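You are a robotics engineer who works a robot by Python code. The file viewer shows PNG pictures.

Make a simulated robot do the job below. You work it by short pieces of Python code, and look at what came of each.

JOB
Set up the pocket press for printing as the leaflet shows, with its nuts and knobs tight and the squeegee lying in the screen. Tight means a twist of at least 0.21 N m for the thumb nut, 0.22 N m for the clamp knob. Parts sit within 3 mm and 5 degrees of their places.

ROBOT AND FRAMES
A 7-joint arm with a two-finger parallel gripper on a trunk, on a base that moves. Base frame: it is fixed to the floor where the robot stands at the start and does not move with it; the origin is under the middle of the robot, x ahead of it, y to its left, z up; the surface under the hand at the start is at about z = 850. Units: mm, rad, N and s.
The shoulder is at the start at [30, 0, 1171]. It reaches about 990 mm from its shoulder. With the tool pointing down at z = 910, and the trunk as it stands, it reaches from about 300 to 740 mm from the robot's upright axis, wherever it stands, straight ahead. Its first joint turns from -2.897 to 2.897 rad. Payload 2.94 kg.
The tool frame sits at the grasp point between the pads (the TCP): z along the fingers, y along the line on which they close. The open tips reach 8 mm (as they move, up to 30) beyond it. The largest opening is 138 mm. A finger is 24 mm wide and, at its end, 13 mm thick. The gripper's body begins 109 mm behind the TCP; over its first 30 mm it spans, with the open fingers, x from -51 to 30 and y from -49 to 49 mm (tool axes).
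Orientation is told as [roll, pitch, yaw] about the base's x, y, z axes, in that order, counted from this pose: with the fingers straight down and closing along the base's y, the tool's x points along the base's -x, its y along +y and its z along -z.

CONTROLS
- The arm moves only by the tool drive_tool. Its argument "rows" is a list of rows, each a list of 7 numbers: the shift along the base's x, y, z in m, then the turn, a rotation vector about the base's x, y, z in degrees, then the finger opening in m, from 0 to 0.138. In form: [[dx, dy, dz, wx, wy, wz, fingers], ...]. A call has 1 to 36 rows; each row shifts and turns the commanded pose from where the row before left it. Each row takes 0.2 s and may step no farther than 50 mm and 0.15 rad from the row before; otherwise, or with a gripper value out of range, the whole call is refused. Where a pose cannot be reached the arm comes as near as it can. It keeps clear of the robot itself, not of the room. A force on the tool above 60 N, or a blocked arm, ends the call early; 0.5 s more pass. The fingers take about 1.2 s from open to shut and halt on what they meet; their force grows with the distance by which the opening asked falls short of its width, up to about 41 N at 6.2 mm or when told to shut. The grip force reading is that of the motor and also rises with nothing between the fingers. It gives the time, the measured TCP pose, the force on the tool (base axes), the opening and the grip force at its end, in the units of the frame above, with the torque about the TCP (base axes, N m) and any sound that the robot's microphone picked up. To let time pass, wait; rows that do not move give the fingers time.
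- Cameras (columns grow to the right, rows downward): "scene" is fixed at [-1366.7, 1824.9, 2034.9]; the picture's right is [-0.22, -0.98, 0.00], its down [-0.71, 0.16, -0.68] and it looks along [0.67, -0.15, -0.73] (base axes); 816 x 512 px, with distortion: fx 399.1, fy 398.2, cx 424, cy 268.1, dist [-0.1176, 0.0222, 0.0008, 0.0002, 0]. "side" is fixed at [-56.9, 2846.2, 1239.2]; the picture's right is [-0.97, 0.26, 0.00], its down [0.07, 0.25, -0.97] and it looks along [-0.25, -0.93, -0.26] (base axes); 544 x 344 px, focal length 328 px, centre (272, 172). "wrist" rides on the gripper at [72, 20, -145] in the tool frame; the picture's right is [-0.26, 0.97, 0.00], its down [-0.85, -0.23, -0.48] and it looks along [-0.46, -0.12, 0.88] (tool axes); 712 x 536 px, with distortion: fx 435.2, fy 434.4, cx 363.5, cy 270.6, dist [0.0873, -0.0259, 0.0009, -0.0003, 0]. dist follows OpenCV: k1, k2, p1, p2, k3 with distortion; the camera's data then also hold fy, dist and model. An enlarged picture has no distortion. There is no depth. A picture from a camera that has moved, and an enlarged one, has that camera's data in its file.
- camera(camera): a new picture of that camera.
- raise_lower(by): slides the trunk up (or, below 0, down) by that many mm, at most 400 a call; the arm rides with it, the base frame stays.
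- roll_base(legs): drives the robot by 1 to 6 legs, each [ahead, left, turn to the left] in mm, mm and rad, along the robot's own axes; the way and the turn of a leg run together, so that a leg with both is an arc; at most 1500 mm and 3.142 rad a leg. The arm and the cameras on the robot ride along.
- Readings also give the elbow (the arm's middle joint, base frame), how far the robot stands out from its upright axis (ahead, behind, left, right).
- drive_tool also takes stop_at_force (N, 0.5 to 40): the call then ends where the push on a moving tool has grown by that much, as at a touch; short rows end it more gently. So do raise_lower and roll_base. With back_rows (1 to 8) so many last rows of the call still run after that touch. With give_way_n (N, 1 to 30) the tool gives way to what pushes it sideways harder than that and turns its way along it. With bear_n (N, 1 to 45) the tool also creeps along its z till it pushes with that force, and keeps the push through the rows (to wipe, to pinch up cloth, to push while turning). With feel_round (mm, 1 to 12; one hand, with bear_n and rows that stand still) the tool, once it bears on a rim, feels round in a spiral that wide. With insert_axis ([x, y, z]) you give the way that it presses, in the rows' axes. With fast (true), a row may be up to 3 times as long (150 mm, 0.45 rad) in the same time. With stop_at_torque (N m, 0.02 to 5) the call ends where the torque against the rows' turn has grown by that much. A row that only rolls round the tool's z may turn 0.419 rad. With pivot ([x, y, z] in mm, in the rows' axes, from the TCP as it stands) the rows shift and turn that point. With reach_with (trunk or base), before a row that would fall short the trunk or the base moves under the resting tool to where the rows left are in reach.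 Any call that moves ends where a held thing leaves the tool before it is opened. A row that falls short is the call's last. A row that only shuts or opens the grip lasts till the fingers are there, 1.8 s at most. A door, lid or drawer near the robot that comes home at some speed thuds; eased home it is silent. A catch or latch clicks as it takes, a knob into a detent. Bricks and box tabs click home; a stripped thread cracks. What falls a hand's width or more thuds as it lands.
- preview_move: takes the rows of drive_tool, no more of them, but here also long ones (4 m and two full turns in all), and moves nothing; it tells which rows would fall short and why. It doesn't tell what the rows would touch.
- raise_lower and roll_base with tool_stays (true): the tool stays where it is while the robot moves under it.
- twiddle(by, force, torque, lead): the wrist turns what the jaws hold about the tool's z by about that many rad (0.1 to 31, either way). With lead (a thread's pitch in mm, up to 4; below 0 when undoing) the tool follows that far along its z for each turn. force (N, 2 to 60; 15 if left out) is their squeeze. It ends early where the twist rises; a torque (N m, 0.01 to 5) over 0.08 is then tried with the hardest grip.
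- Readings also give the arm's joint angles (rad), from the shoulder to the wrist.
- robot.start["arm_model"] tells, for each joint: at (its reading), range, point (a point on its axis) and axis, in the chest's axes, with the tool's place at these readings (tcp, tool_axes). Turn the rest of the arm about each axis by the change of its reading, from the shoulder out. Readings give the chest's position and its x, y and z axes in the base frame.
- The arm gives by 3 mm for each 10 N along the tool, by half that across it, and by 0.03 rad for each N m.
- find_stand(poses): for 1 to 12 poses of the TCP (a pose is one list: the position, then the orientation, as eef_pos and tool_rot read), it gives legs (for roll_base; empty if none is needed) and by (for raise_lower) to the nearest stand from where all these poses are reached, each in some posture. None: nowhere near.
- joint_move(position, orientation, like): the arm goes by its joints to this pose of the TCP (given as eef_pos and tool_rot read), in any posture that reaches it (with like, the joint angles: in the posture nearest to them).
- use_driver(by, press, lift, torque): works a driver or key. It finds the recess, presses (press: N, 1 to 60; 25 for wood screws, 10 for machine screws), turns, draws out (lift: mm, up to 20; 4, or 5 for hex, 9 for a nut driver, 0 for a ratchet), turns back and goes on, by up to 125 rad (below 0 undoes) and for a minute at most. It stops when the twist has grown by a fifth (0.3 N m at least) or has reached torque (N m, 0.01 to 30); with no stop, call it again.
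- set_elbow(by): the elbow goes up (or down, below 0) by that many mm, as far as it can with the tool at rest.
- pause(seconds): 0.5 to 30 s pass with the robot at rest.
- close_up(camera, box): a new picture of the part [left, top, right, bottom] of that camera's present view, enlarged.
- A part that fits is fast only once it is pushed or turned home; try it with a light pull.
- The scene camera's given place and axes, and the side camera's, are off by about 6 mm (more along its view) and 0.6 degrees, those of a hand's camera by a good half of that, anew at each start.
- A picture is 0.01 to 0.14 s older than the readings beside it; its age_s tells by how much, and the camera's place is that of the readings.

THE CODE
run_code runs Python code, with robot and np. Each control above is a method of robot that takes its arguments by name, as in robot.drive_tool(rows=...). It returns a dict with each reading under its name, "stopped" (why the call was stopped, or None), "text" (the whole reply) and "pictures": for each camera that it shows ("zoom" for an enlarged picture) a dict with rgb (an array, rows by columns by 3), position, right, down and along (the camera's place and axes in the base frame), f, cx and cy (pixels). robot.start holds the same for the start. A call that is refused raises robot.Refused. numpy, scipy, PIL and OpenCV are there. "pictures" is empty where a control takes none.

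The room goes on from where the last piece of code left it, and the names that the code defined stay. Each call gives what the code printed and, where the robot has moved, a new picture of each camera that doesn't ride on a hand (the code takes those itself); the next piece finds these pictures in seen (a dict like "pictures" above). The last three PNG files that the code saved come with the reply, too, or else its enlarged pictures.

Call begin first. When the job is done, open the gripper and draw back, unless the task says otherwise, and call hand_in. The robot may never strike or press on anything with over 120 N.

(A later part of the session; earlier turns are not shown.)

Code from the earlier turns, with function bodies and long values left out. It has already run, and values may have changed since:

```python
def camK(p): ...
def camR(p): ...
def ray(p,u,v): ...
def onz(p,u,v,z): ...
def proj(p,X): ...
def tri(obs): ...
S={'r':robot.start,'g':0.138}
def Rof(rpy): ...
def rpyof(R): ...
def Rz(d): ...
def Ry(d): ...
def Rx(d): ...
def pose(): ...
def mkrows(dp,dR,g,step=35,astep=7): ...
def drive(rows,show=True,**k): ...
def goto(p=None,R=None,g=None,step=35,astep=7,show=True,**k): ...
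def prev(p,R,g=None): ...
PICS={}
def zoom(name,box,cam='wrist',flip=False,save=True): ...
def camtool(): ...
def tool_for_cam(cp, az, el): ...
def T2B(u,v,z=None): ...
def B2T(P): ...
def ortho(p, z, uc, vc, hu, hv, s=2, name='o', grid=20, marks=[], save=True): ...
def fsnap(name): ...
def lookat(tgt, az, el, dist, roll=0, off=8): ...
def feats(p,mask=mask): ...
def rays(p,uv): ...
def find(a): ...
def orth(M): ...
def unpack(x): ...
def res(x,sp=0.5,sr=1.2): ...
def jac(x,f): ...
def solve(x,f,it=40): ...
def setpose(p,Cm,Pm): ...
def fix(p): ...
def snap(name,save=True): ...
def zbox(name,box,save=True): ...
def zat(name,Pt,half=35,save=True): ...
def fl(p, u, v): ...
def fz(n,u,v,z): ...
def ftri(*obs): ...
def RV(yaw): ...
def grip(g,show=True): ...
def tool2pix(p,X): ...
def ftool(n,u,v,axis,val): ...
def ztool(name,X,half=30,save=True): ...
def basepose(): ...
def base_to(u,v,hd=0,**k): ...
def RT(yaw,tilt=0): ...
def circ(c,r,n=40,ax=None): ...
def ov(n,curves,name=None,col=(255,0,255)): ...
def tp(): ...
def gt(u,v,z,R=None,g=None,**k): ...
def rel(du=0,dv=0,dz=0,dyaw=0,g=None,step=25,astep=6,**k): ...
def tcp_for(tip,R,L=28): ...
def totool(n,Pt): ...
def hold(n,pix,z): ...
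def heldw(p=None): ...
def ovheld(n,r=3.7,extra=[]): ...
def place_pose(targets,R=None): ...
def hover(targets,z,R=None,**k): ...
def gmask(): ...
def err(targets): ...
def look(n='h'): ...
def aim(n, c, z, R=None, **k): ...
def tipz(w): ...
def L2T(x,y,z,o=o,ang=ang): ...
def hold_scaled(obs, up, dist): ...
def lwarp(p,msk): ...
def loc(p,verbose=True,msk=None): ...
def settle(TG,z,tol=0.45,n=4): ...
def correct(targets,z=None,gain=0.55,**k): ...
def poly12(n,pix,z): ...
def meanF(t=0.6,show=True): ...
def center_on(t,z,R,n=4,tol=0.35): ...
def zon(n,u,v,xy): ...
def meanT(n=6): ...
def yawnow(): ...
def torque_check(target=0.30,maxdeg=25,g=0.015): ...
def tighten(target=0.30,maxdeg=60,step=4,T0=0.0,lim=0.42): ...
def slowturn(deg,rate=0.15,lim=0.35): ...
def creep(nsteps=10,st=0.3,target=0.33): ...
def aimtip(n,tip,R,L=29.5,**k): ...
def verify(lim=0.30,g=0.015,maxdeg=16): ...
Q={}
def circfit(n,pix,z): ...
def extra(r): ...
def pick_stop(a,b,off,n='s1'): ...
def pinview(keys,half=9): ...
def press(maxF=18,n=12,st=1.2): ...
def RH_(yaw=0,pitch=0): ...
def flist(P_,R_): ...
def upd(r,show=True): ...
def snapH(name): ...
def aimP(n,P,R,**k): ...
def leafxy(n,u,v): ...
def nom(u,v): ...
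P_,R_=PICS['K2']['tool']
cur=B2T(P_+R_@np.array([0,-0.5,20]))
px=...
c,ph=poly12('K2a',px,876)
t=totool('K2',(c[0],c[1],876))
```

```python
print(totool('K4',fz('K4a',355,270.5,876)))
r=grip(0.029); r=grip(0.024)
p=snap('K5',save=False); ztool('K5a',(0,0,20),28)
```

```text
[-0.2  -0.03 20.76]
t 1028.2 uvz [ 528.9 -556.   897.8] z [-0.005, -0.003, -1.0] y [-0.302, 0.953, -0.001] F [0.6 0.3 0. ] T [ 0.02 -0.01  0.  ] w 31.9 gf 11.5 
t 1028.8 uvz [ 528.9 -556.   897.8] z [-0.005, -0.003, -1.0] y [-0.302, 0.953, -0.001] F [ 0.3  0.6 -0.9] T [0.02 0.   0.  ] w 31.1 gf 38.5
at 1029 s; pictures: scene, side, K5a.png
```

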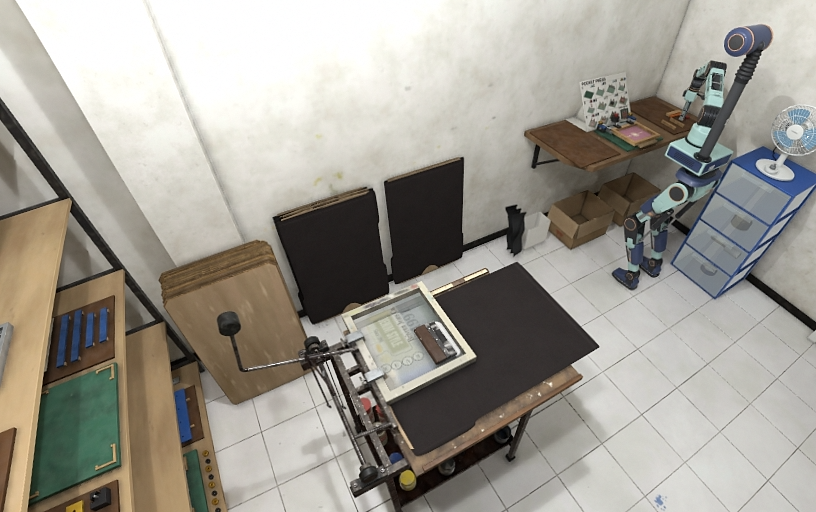

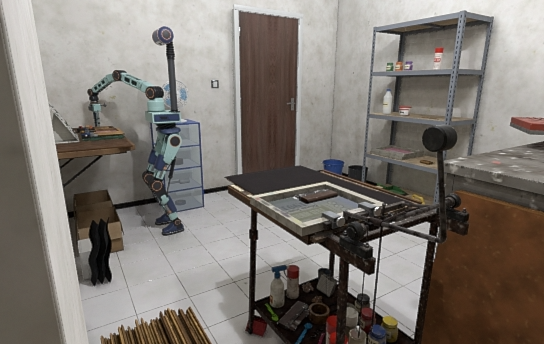

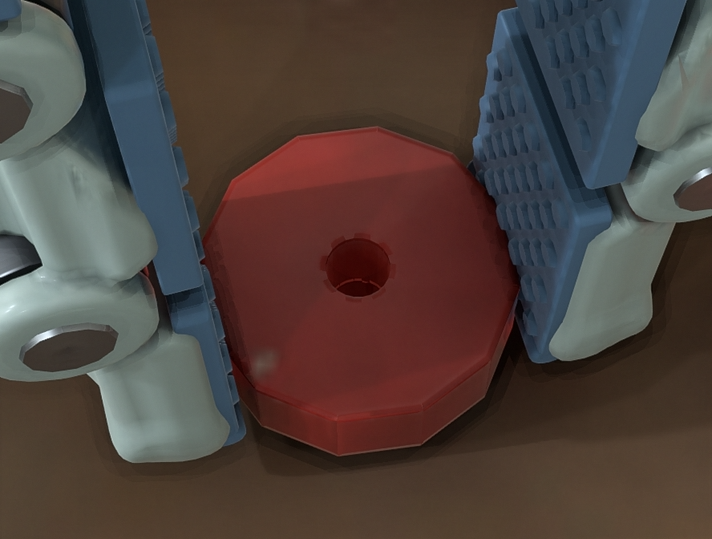

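```python
def holdknob(n,px,R0=17.0,z0=876):
    rs=[]
    for z in (z0-1,z0+1):
        V=np.array([fz(n,u,v,z) for u,v in px]); A=np.c_[2*V[:,:2],np.ones(len(V))]; s=np.linalg.lstsq(A,(V[:,:2]**2).sum(1),rcond=None)[0]; rs.append(np.sqrt(s[2]+s[:2]@s[:2]))
    z=z0-1+2*(R0-rs[0])/(rs[1]-rs[0]); c,ph=poly12(n,px,z)
    print('z',z,'tool',totool(n,(c[0],c[1],z))); return z
px=[(297,136),(378,126),(453,153),(518,289),(489,363),(423,410),(336,420),(258,388),(232,180)]
holdknob('K5a',px)
hold('K5a',[(358,267)],876.3)
```

```text
c [ 528.97 -556.74] R 17.000000000013696 vertex phase -5.27748678088618
z 876.4563075306845 tool [-0.77 -0.57 21.35]
held [[-0.84 -0.53 21.5 ]] up [ 0. -0. -1.] world [array([ 529.02, -556.69,  876.3 ])] 0.0
at 1029 s; pictures: none, as the robot has not moved
```

```python
S['held']['pts']=np.array([[-0.8,-0.55,21.4]])
rel(dz=15,step=5); meanF()
p=snap('K6',save=False); ztool('K6a',(0,0,20),28); ovheld('K6a',r=3.4)
rel(dz=90)
TG=[Q['csR']]
gt(570,-300,1005,RT(0))
hover(TG,970,RT(0))
look(); err(TG)
correct(TG,948,show=False)
settle(TG,944,tol=0.4,n=5)
ztool('hz',(0,0,28),28); ovheld('hz',r=3.4,extra=[Q['csR']])
```

```text
t 1029.8 uvz [ 529.6 -556.2  912.7] z [-0.005, -0.003, -1.0] y [-0.302, 0.953, -0.001] F [-0.2 -0.2 -0.7] T [-0.01 -0.01  0.02] w 31.1 gf 39.0 
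meanF [-0.14  0.21 -0.15] T [ 0.01  0.02 -0.01] z 912.6
t 1031.7 uvz [ 528.1 -556.4 1001.6] z [-0.005, -0.003, -1.0] y [-0.302, 0.953, -0.001] F [-1.3 -0.4 -0.5] T [-0.03 -0.    0.03] w 31.1 gf 39.4 
t 1033.7 uvz [ 570.1 -300.6 1007.1] z [0.005, 0.004, -1.0] y [-0.006, 1.0, 0.004] F [-0.1  0.1 -1.3] T [-0.   -0.01  0.02] w 31.1 gf 39.2 
t 1035.6 uvz [611.4 -90.3 988.5] z [-0.004, -0.002, -1.0] y [-0.004, 1.0, -0.002] F [ 0.   0.  -0.3] T [ 0.02 -0.02 -0.02] w 31.1 gf 39.2 
loc n 64 d [ 0.6  -0.23  0.01] [-0.17 -0.17 -0.24] res 0.04
held at [[612.99, -91.36, 967.55]] err [0.64 0.21] dyaw 0.00 tilt [-0.04  0.04]
loc n 49 d [ 0.4   0.1  -0.15] [-0.58 -0.24  0.72] res 0.04
held at [[613.08, -90.98, 948.2]] err [ 0.55 -0.17] dyaw 0.00 tilt [0.1 0. ]
loc n 53 d [ 0.3  -0.23 -0.9 ] [-0.12  0.21 -0.08] res 0.04
held at [[614.25, -91.29, 943.46]] err [-0.62  0.14] dyaw 0.00 tilt [ 0.13 -0.03]
loc n 53 d [ 0.19 -0.14 -0.31] [-0.49 -0.06  0.33] res 0.05
held at [[613.54, -91.13, 944.6]] err [ 0.09 -0.02] dyaw 0.00 tilt [ 0.06 -0.06]
at 1038 s; pictures: scene, side, K6a.png, hz.png
```

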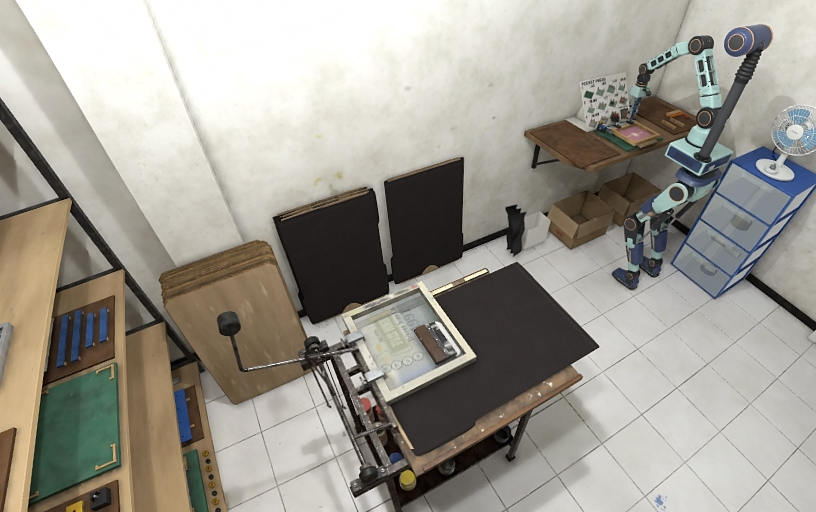

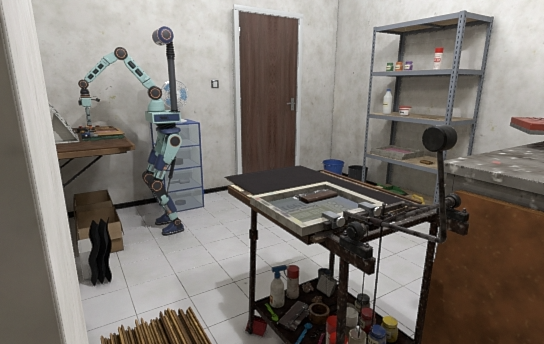

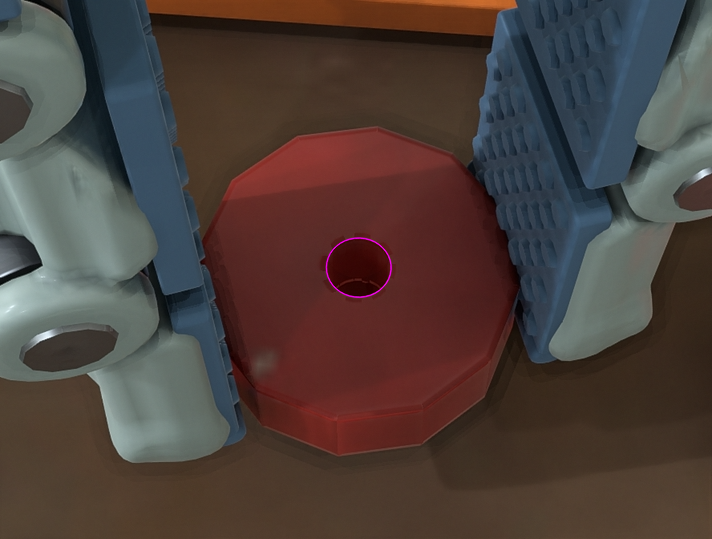

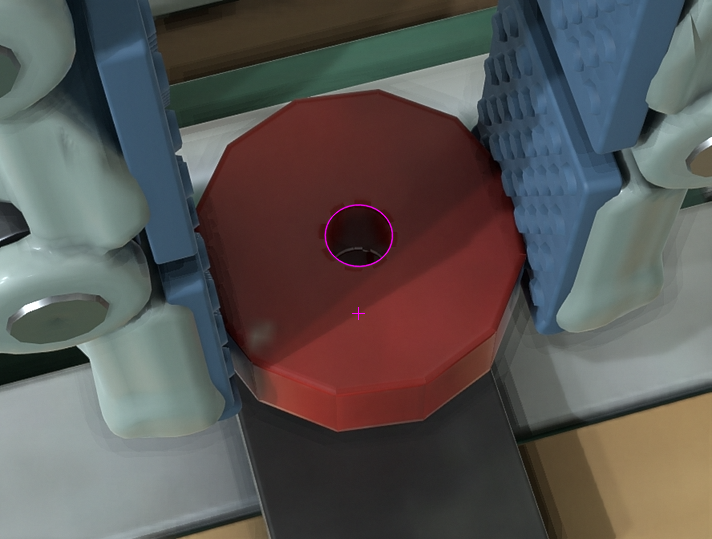

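```python
r=rel(du=0.15,dz=-21,step=1.2,stop_at_force=5)
meanF()
look(); err(TG)
ztool('hz',(0,0,24),28)
```

```text
t 1040.9 uvz [612.7 -90.9 951. ] z [-0.006, 0.002, -1.0] y [0.006, 1.0, 0.002] F [ 1.2 -0.8 -0.5] T [ 0.02 -0.01  0.03] w 31.1 gf 38.9 STOP
   > stopped in row 14: the force on the tool changed by as much as was asked
meanF [ 0.19 -0.71 -0.52] T [0.03 0.02 0.01] z 951.0
loc n 45 d [ 0.03 -0.31 -0.96] [-0.36  0.17 -0.13] res 0.03
held at [[613.62, -91.32, 929.01]] err [0.01 0.17] dyaw 0.00 tilt [ 0.18 -0.11]
at 1041 s; pictures: scene, side, hz.png
```

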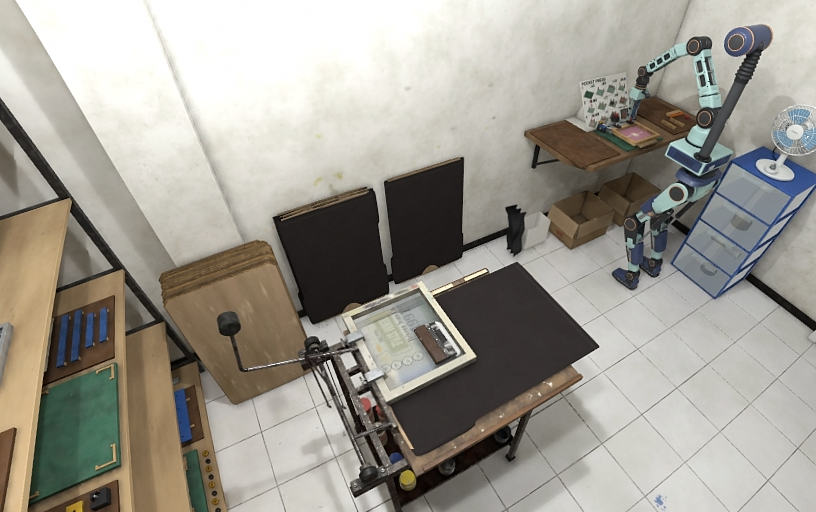

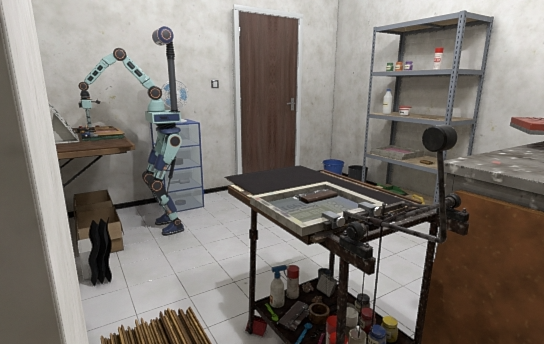

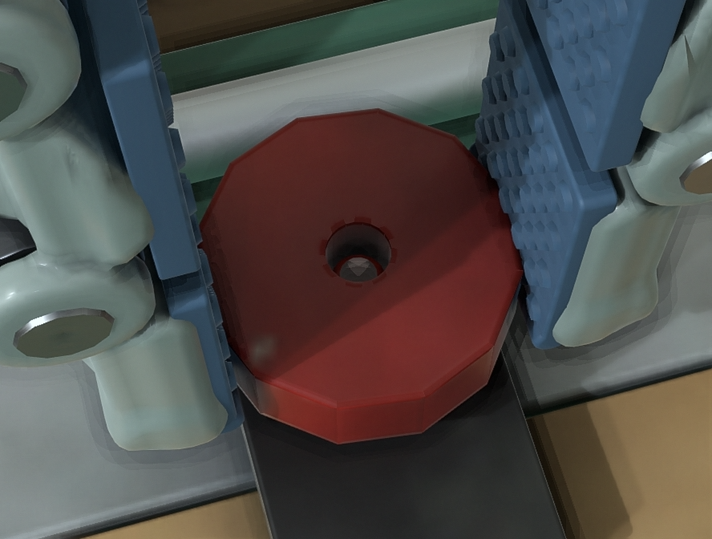

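```python
def pivot_():
    Pt,Rt=pose(); q=S['held']['pts'][0].copy(); q[2]=0; return [float(x) for x in Rt@q]
try:
    r=drive([[0,0,0,0,0,-12,S['g']]]*12,bear_n=3,stop_at_torque=0.12,pivot=pivot_())
except robot.Refused as e:
    print('refused',e)
meanF()
print(yawnow(),S['r']['joint angles'])
p=snap('K7',save=False); ztool('K7a',(0,0,24),32)
```

```text
t 1044.3 uvz [613.9 -89.6 951.1] z [0.004, 0.005, -1.0] y [0.584, -0.811, -0.002] F [-1.3 -1.   3.6] T [-0.07  0.14 -0.01] w 31.1 gf 39.3 
meanF [-1.01  0.51  3.3 ] T [-0.03  0.09  0.01] z 951.1
-144.356067211739 [-0.33, 0.658, -0.585, 1.808, 0.487, 0.819, 2.019]
at 1045 s; pictures: scene, side, K7a.png
```

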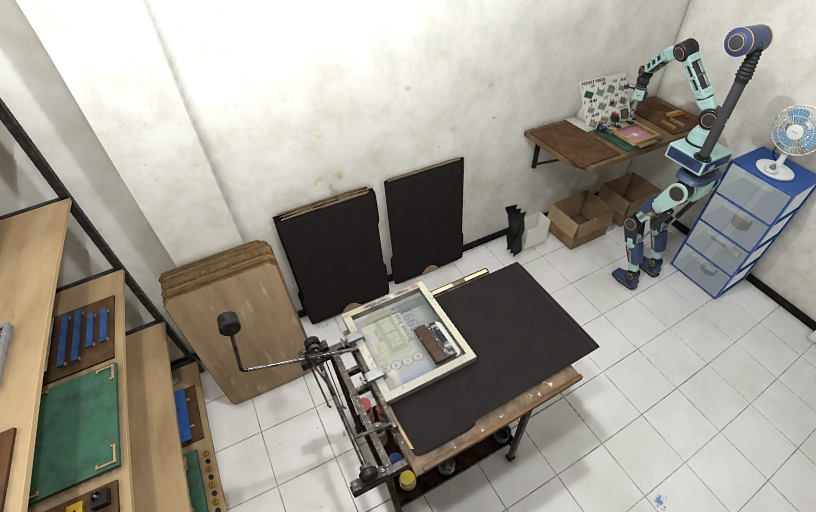

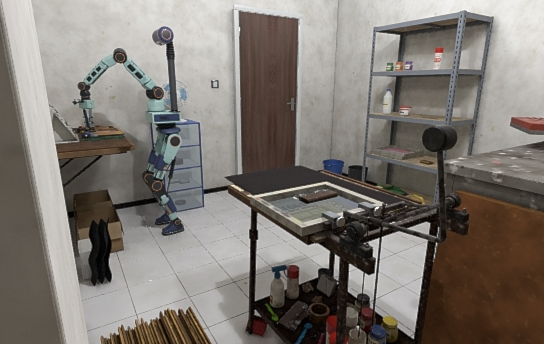

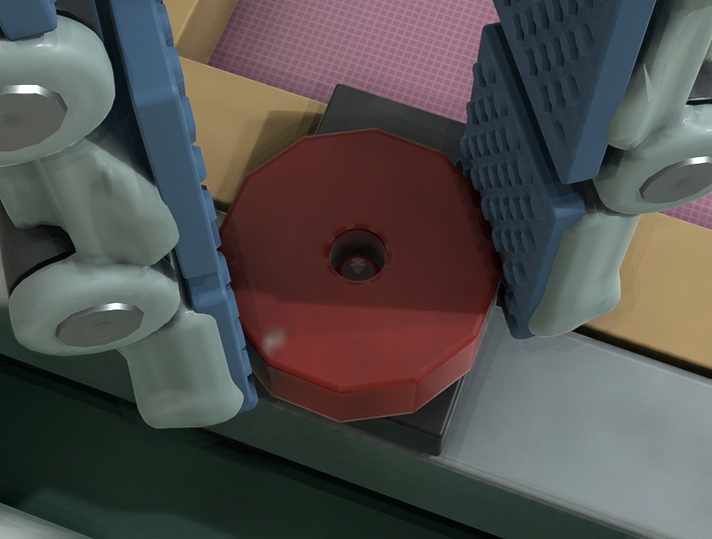

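```python
for i in range(5):
    rel(dz=0.6,step=0.6,show=False); f=meanF(0.5)
    if f[2]<-1.5: break
```

```text
meanF [ 0.19 -0.31  2.85] T [-0.01  0.05 -0.04] z 951.1
meanF [ 0.5  -0.06  0.04] T [ 0.01  0.02 -0.05] z 951.1
meanF [ 0.25  0.18 -2.4 ] T [-0.04  0.02 -0.03] z 951.1
at 1048 s; pictures: scene, side
```

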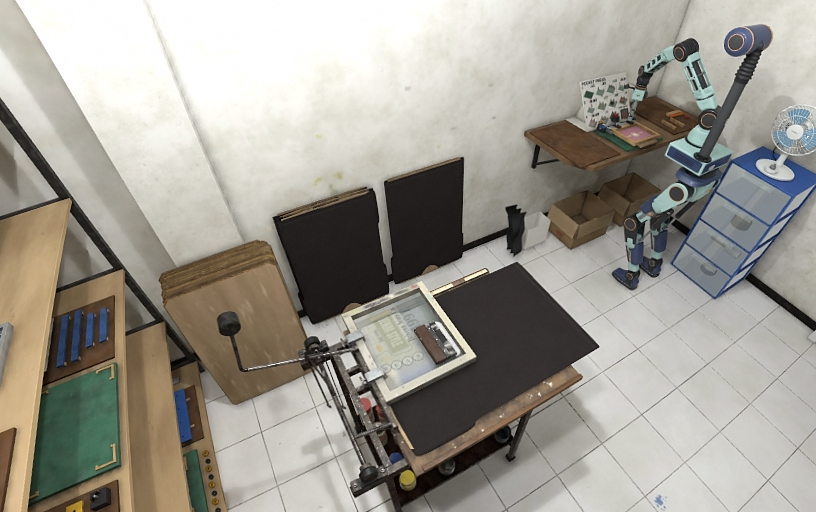

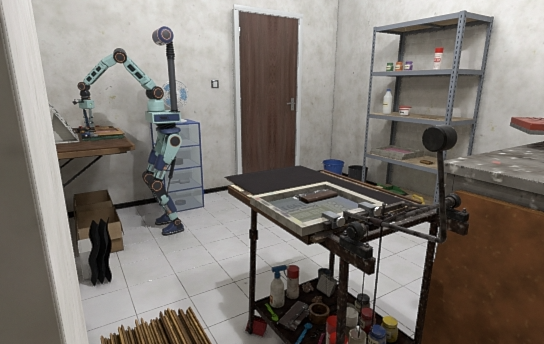

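```python
rel(dz=-0.6,step=0.6,show=False)
grip(0.043)
rel(dyaw=144,astep=15)
center_on(Q['csR'],949,RT(0))
print(tp())
r=robot.twiddle(by=19,force=15,torque=0.34,lead=1.0); upd(r)
print(yawnow(),S['r']['joint angles'])
p=snap('K8',save=False); ztool('K8a',(0,0,24),36)
```

```text
t 1048.9 uvz [614.  -89.6 951.1] z [0.002, 0.001, -1.0] y [0.582, -0.813, -0.0] F [ 0.1  0.5 -1.2] T [0.02 0.   0.03] w 43.0 gf 0.2 
t 1051.4 uvz [613.5 -89.5 951.2] z [-0.002, -0.002, -1.0] y [-0.002, 1.0, -0.002] F [-0.9 -0.1 -0.2] T [-0.02 -0.01  0.02] w 42.3 gf 0.0 
loc n 51 d [ 0.26 -0.21 -0.96] [-0.47  0.02  0.2 ] res 0.05
held at [[613.74, -90.53, 929.94]] err [-0.11 -0.61] dyaw 0.00 tilt [0.16 0.17]
loc n 52 d [ 0.42 -0.84 -0.39] [-0.49 -0.2  -0.16] res 0.04
held at [[614.09, -91.33, 928.84]] err [-0.46  0.18] dyaw 0.00 tilt [0.21 0.12]
loc n 53 d [ 0.25 -1.11 -0.34] [-0.51 -0.21 -0.47] res 0.04
held at [[613.93, -91.79, 928.94]] err [-0.3   0.64] dyaw 0.00 tilt [0.2  0.12]
loc n 51 d [ 0.83 -0.43 -0.58] [ 0.25 -0.06 -0.49] res 0.05
held at [[613.46, -90.25, 928.88]] err [ 0.17 -0.9 ] dyaw 0.00 tilt [0.16 0.12]
[612.37 -89.57 948.5 ]
t 1111.5 uvz [614.1 -91.5 945.5] z [-0.004, 0.005, -1.0] y [-0.155, -0.988, -0.004] F [-0.4 -0.6  0.8] T [-0.02 -0.01  0.  ] w 49.5 gf 0.8 
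   > fingers rolled: 19.007 | strokes: 7
-188.93218367291703 [-0.449, 0.735, -0.759, 1.805, 0.653, 0.878, 2.674]
at 1112 s; pictures: scene, side, K8a.png
```

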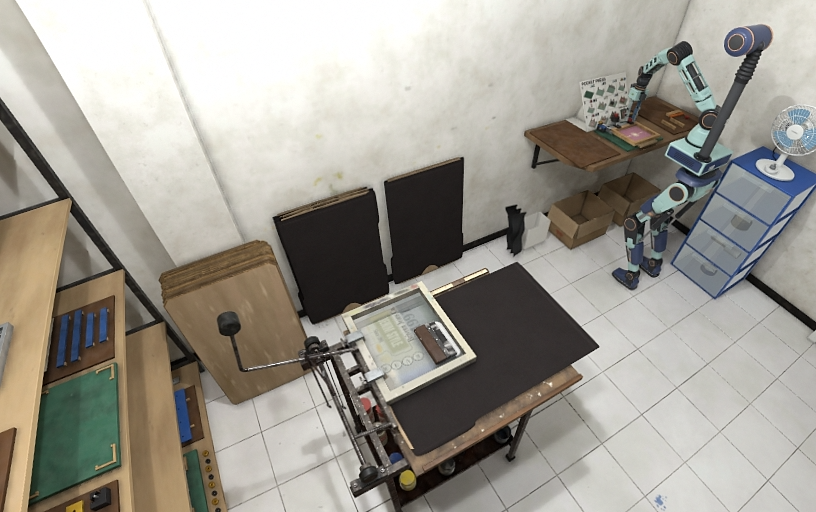

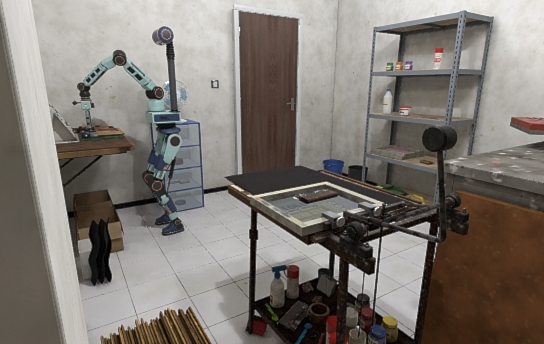

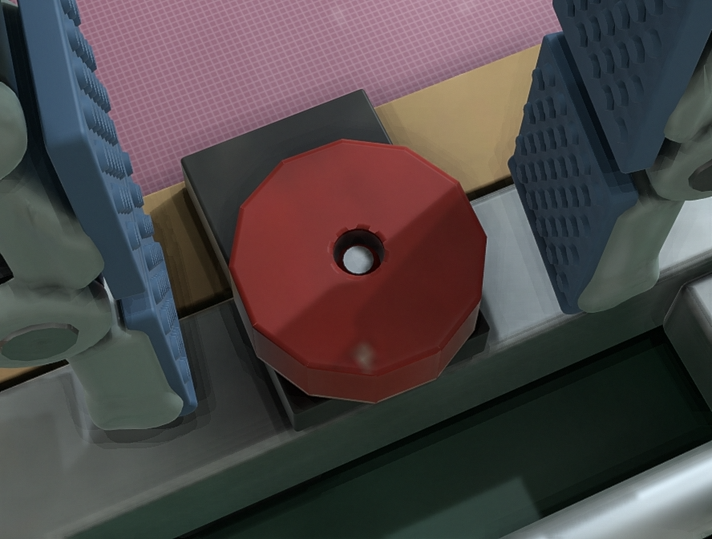

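```python
rel(dyaw=189,astep=15)
center_on(Q['csR'],945.8,RT(0),n=4,tol=0.45)
ztool('K9a',(0,0,24),36); _=ortho(PICS['K9a'],908.3,603,-91,35,45,s=9,name='o',grid=10)
r=robot.twiddle(by=14,force=15,torque=0.34,lead=1.0); upd(r)
print(yawnow(),S['r']['joint angles'])
p=snap('K10',save=False); ztool('K10a',(0,0,24),36)
```

```text
t 1113.4 uvz [614.5 -91.3 946. ] z [0.005, 0.01, -1.0] y [-0.786, -0.618, -0.01] F [0.1 1.2 0.2] T [-0.05  0.01  0.03] w 43.8 gf 0.1 
   > out of reach, approached as far as the arm can: row 4 (row 4: joint 7 at its end (1 is at the shoulder); short by 0.0 mm and 0.244 rad)
loc n 72 d [-0.7  -0.29 -0.33] [ 0.08  0.6  -0.97] res 0.05
held at [[614.3, -91.19, 925.53]] err [-0.67  0.04] dyaw 0.00 tilt [-0.22 -0.59]
loc n 72 d [-0.63 -1.2   0.28] [0.78 0.58 0.85] res 0.05
held at [[613.25, -90.77, 925.74]] err [ 0.38 -0.38] dyaw 0.00 tilt [ 0.06 -0.12]
loc n 69 d [-0.57 -1.15  0.12] [0.48 0.54 1.02] res 0.05
held at [[613.36, -90.97, 925.05]] err [ 0.27 -0.17] dyaw 0.00 tilt [ 0.08 -0.09]
t 1159.7 uvz [613.3 -90.7 942.9] z [-0.001, 0.006, -1.0] y [0.142, -0.99, -0.006] F [ 0.2 -0.5 -0.6] T [0.05 0.02 0.03] w 47.3 gf 0.9 STOP
   > fingers rolled: 5.236 | strokes: 6 | stopped: the twist at the wrist rose to the torque asked for
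-171.8580413780185 [-0.702, 1.044, -1.215, 1.81, 1.1, 1.152, 2.091]
at 1160 s; pictures: scene, side, K9a.png, o.png, K10a.png
```

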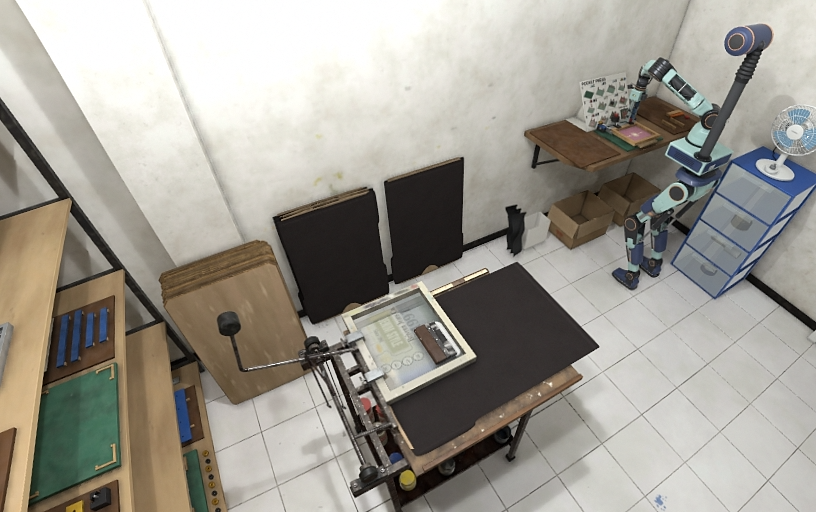

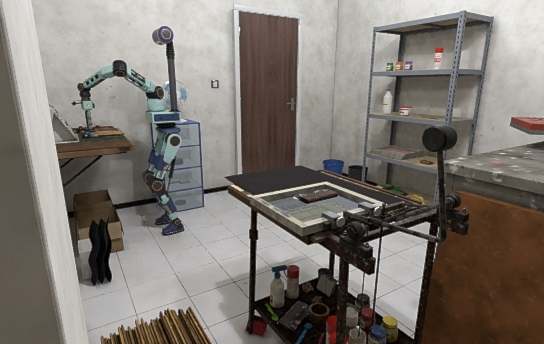

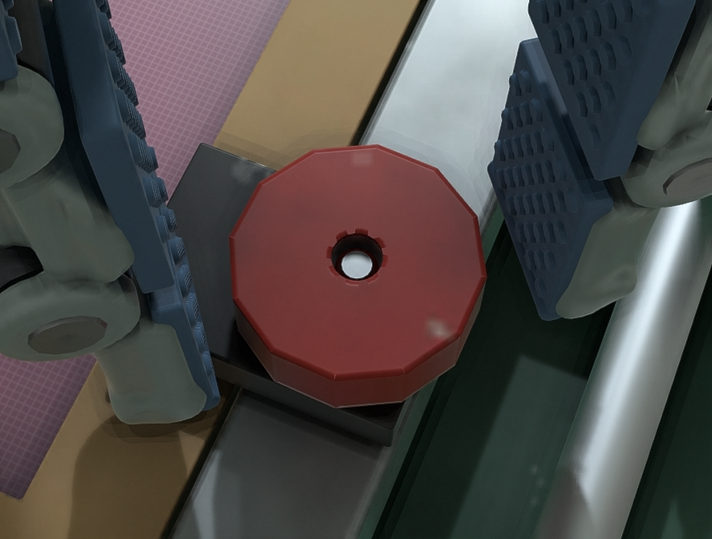

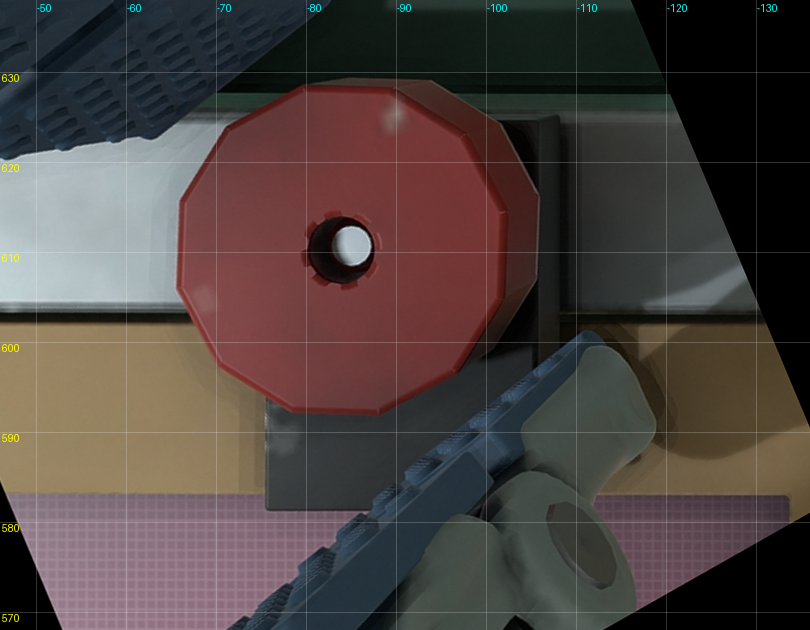

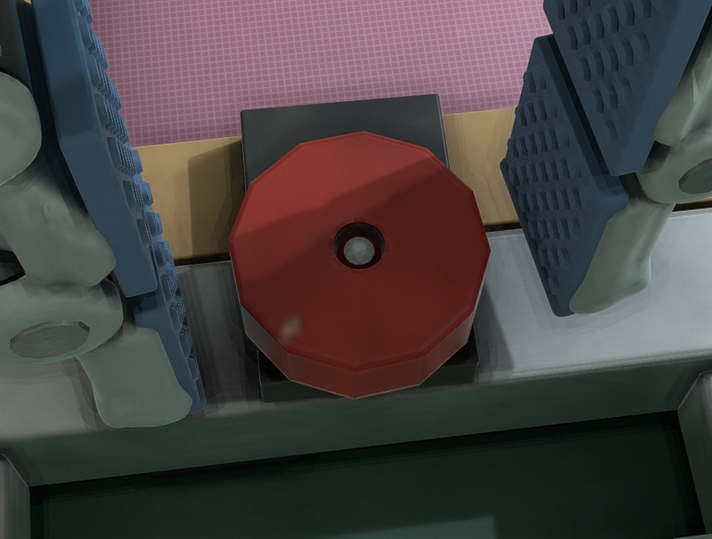

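```python
rel(dyaw=86,astep=15); rel(dyaw=86,astep=15)
print(S['r']['joint angles'],S['r']['elbow'])
center_on(Q['csR'],944.5,RT(0),n=4,tol=0.45)
ztool('K11a',(0,0,24),36); _=ortho(PICS['K11a'],908.3,603,-91,35,45,s=9,name='o',grid=10)
```

```text
t 1161.4 uvz [613.6 -90.4 943.2] z [-0.008, -0.001, -1.0] y [0.997, 0.072, -0.008] F [-0.7  0.6  0.9] T [ 0.   -0.03  0.01] w 43.1 gf 0.0 
t 1163.0 uvz [613.4 -90.9 943.3] z [0.0, -0.006, -1.0] y [-0.003, 1.0, -0.006] F [0.9 0.4 0.9] T [-0.05  0.04 -0.04] w 43.1 gf 0.1 
[-0.401, 0.71, -0.677, 1.812, 0.578, 0.826, -0.565] [340.9, 147.2, 1430.2]
loc n 50 d [ 0.48 -0.26 -0.73] [-0.38 -0.11 -0.12] res 0.06
held at [[614.52, -91.57, 922.22]] err [-0.89  0.43] dyaw 0.00 tilt [-0.06  0.42]
loc n 51 d [ 0.79  0.3  -0.84] [-0.5  -0.19  0.58] res 0.05
held at [[613.56, -90.87, 923.98]] err [ 0.07 -0.28] dyaw 0.00 tilt [-0.07  0.46]
at 1163 s; pictures: scene, side, K11a.png, o.png
```

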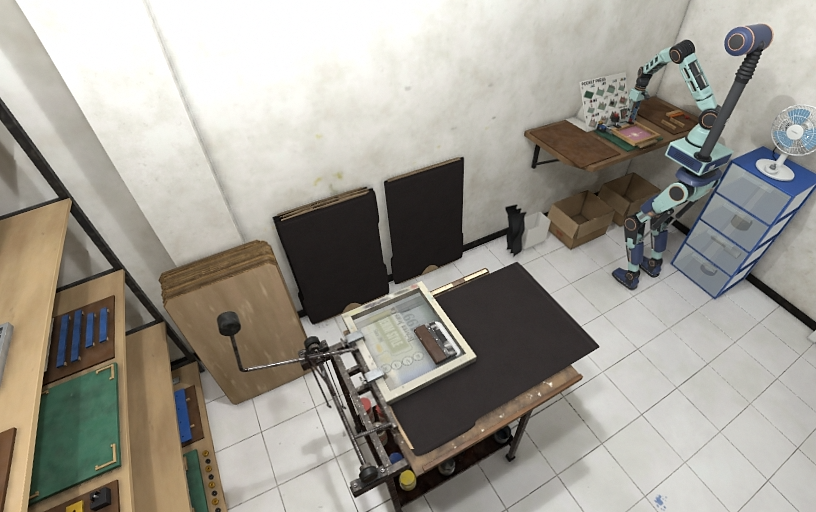

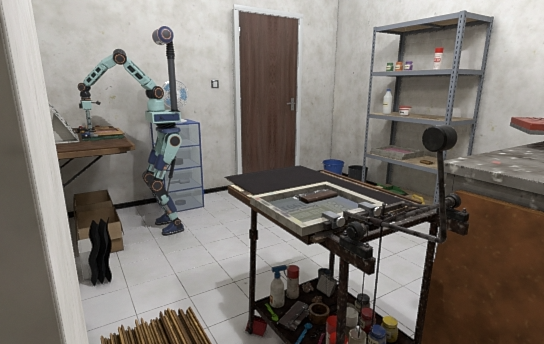

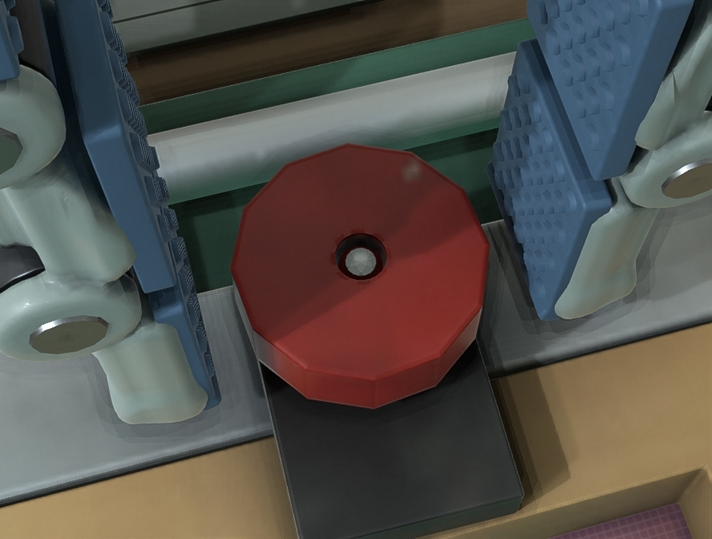

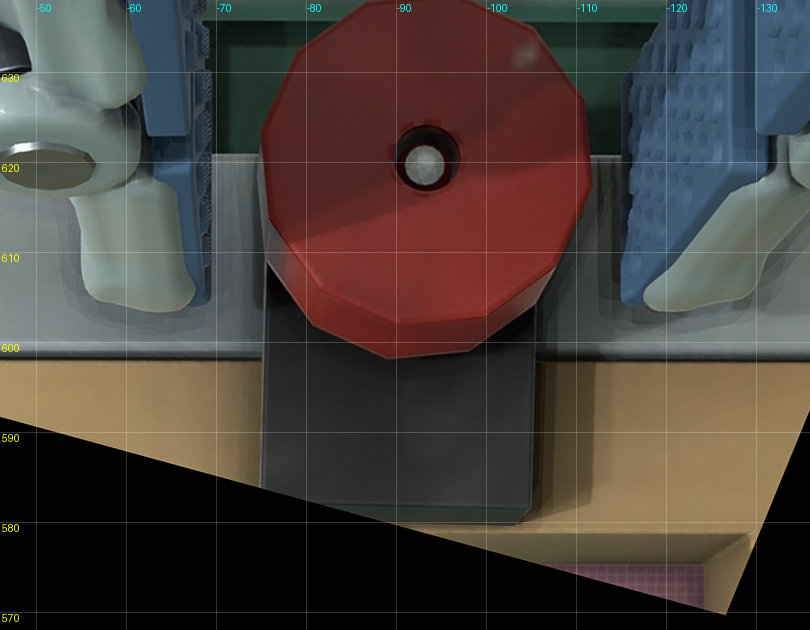

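```python
verify(lim=0.30,g=0.023)
grip(0.044)
look(); ztool('K12a',(0,0,24),36); _=ortho(PICS['K12a'],908.3,603,-91,35,45,s=9,name='o',grid=10)
```

```text
t 1164.2 uvz [613.7 -91.  944.6] z [0.001, -0.006, -1.0] y [0.002, 1.0, -0.006] F [0.6 0.5 0.3] T [-0.02  0.02 -0.03] w 33.4 gf 37.9 
grip T 0.01333333333333333
from T 0.01 turned -0.46 stopped in row 3: the torque grew by the amount asked; the commanded pose is now the measured one 33.4 []
from T -0.02 turned -0.34 stopped in row 3: the torque grew by the amount asked; the commanded pose is now the measured one 33.4 []
t 1171.3 uvz [613.7 -91.  944.5] z [-0.0, -0.008, -1.0] y [0.016, 1.0, -0.008] F [-0.1 -1.7  0. ] T [ 0.    0.   -0.01] w 44.5 gf 0.5 
loc n 52 d [ 0.18  0.23 -0.19] [-0.33 -0.15  0.42] res 0.05
at 1171 s; pictures: scene, side, K12a.png, o.png
```

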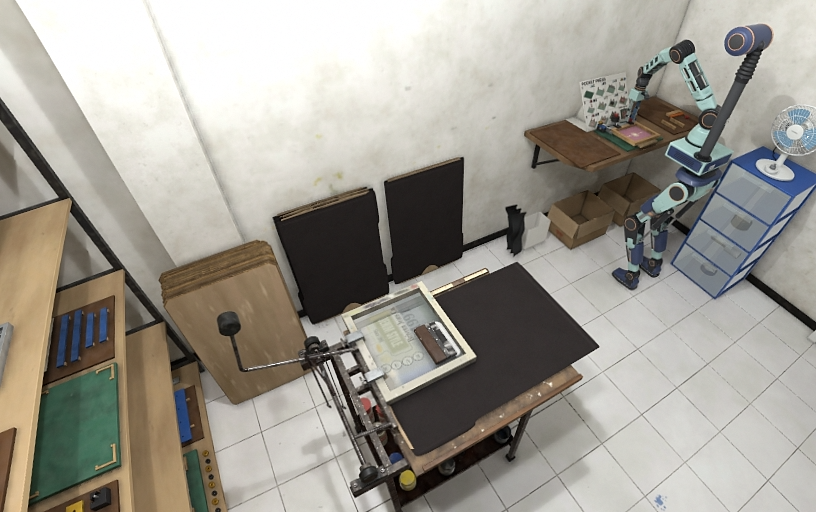

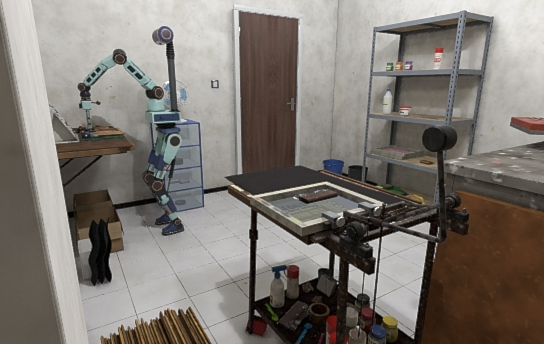

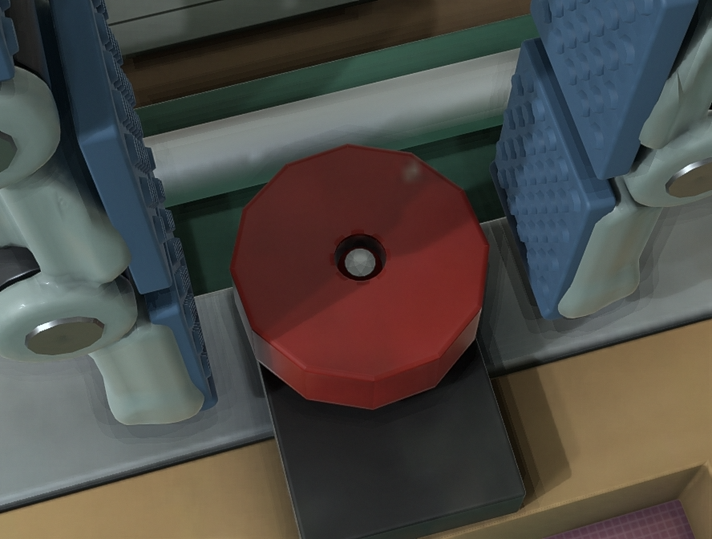

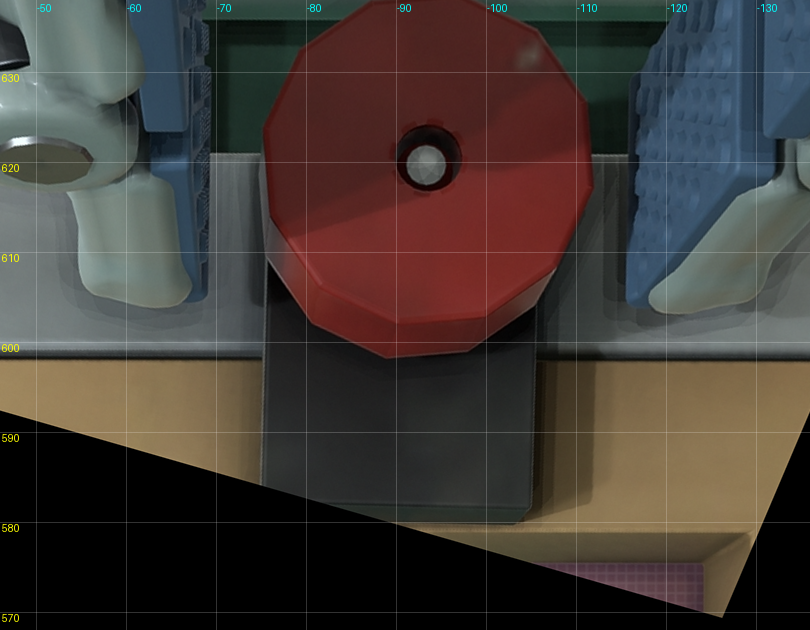

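```python
rel(dz=60,step=12)
r=upd(robot.set_elbow(by=60)); print(r['joint angles'],r['elbow'])
gt(560,-300,1005,RT(0),g=0.055)
gt(526.5,-619,990,RT(20.4),g=0.055)
gt(526.5,-619,925,RT(20.4),g=0.046,step=15)
p=snap('L0'); zat('L0a',(526.5,-619,876),28)
```

```text
t 1172.7 uvz [ 613.2  -90.1 1004.6] z [-0.0, -0.008, -1.0] y [0.014, 1.0, -0.008] F [ 0.1 -0.2  0.4] T [0.   0.04 0.01] w 44.5 gf 0.4 
t 1173.8 uvz [ 612.9  -90.2 1004.5] z [-0.0, -0.008, -1.0] y [0.014, 1.0, -0.008] F [ 0.5 -0.4  0. ] T [-0.01  0.01  0.01] w 44.5 gf 0.1 
   > out of reach, approached as far as the arm can: row 1
[-0.216, 0.524, -0.419, 1.782, 0.253, 0.888, -0.302] [319.1, 92.4, 1469.7]
t 1175.7 uvz [ 561.6 -300.8 1006.5] z [0.001, 0.003, -1.0] y [-0.005, 1.0, 0.003] F [-0.3 -0.   0.2] T [0.03 0.05 0.02] w 55.2 gf 0.0 
t 1178.3 uvz [ 525.2 -617.3  988.4] z [0.0, -0.004, -1.0] y [-0.345, 0.938, -0.004] F [ 0.7  0.7 -0.5] T [ 0.01 -0.    0.  ] w 55.2 gf 0.0 
t 1179.7 uvz [ 527.8 -619.4  926.1] z [-0.0, -0.004, -1.0] y [-0.345, 0.938, -0.004] F [0.2 0.7 0.4] T [ 0.02  0.02 -0.03] w 45.4 gf 0.6
at 1180 s; pictures: scene, side, L0.png, L0a.png
```

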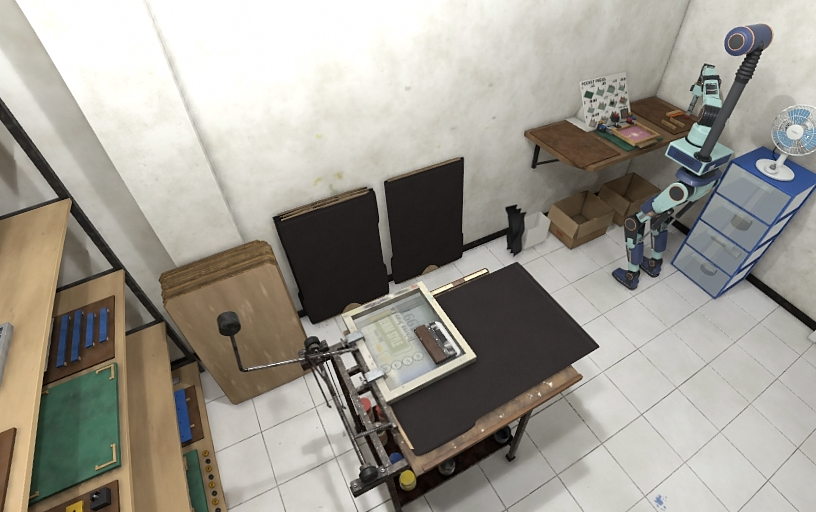

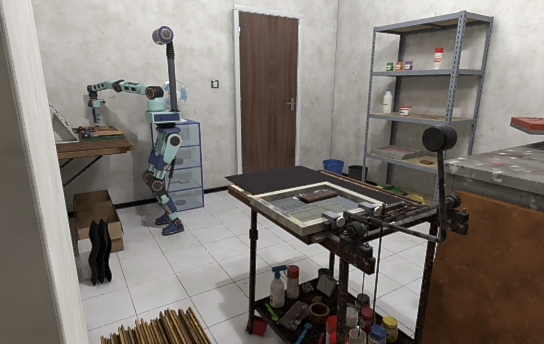

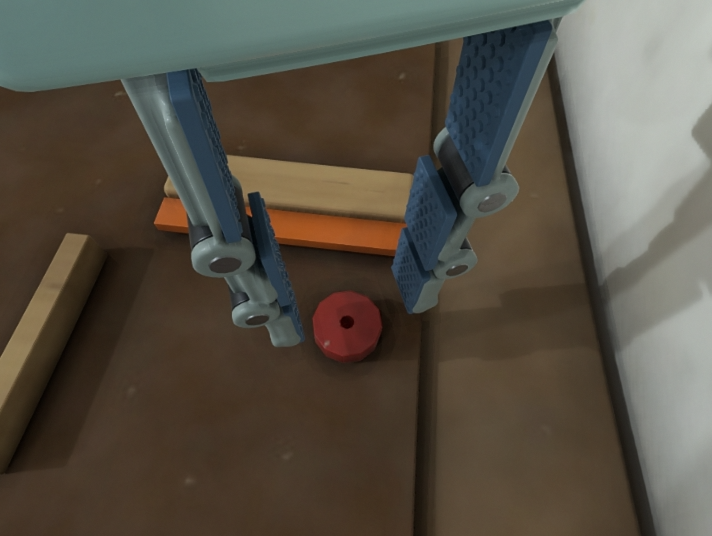

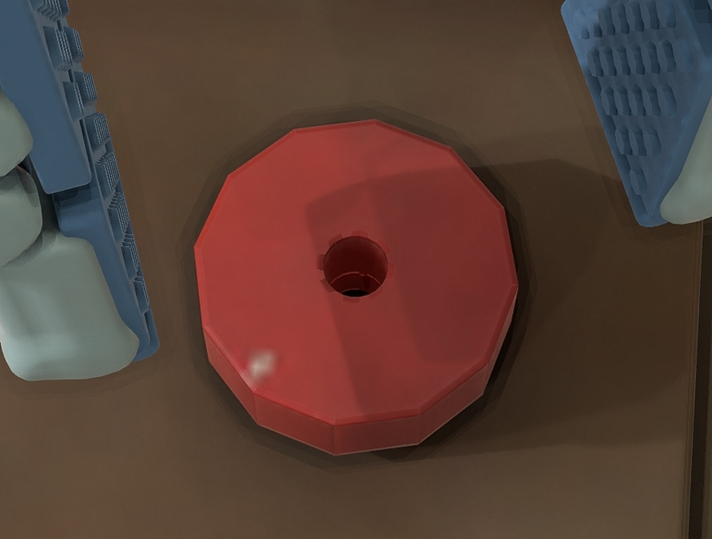

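```python
px=[(295,129),(376,119),(451,146),(504,208),(518,286),(488,362),(420,414),(333,424),(254,394),(204,327),(194,246),(228,175)]
holdknob('L0a',px)
c,ph=poly12('L0a',px,876)
aim('L0',c,897,RT(ph+22.5),g=0.044,step=4,stop_at_force=4)
p=snap('L1',save=False); ztool('L1a',(0,0,20),28)
```

```text
c [ 526.8  -619.03] R 17.0 vertex phase -2.396727752780365
z 876.3130861183183 tool [ 0.8   1.01 49.35]
c [ 526.92 -619.02] R 17.026746729887552 vertex phase -2.3967277527804294
t 1181.8 uvz [ 525.8 -617.1  896.8] z [-0.004, 0.004, -1.0] y [-0.346, 0.938, 0.005] F [ 0.1 -0.4  0.2] T [-0.    0.03  0.01] w 43.5 gf 0.1
at 1182 s; pictures: scene, side, L1a.png
```

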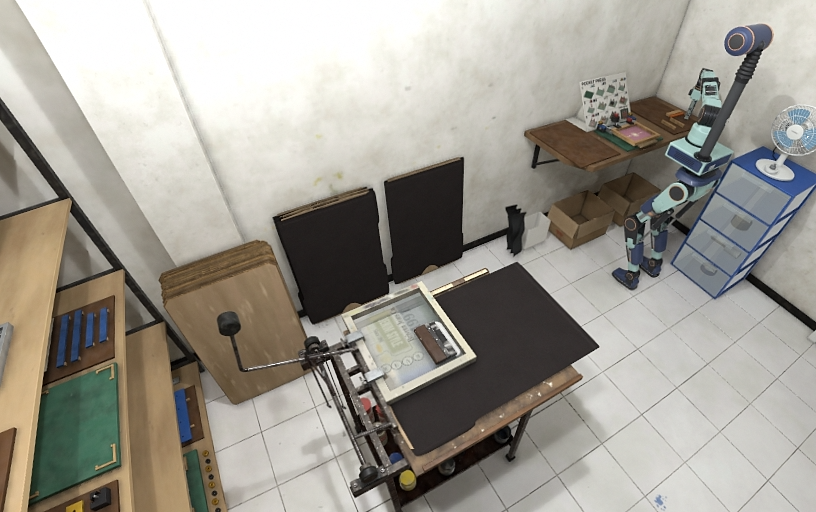

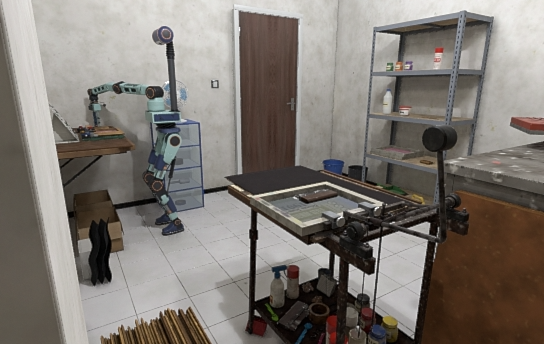

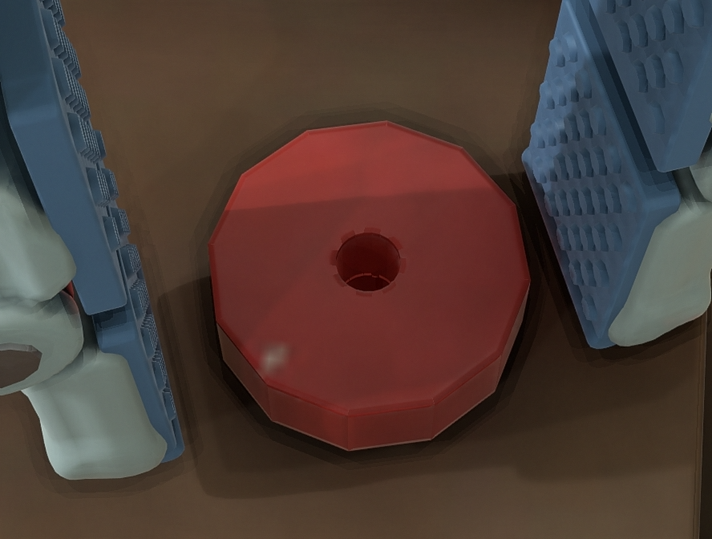

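```python
h=fz('L1a',367.5,262,876.2); t=totool('L1',h); print(t)
P_,R_=PICS['L1']['tool']; d=B2T(R_@(np.array([t[0],t[1]+0.5,0])))*0.7; print(d)
rel(du=d[0],dv=d[1])
grip(0.036,False); grip(0.029); grip(0.024)
p=snap('L2',save=False); ztool('L2a',(0,0,20),28)
```

```text
[-0.53 -1.48 20.16]
[ 0.59 -0.51 -0.  ]
t 1182.2 uvz [ 526.2 -619.8  896. ] z [-0.005, 0.002, -1.0] y [-0.346, 0.938, 0.004] F [1.  0.  0.1] T [ 0.03 -0.03  0.02] w 43.5 gf 0.0 
t 1183.5 uvz [ 526.3 -619.   896.1] z [-0.004, 0.003, -1.0] y [-0.345, 0.939, 0.004] F [-0.1  0.1  0.4] T [ 0.    0.   -0.01] w 31.5 gf 11.7 
t 1184.1 uvz [ 526.3 -619.   896.1] z [-0.005, 0.001, -1.0] y [-0.346, 0.938, 0.003] F [-0.4 -0.3 -0.4] T [ 0.01  0.01 -0.02] w 31.3 gf 39.3
at 1184 s; pictures: scene, side, L2a.png
```

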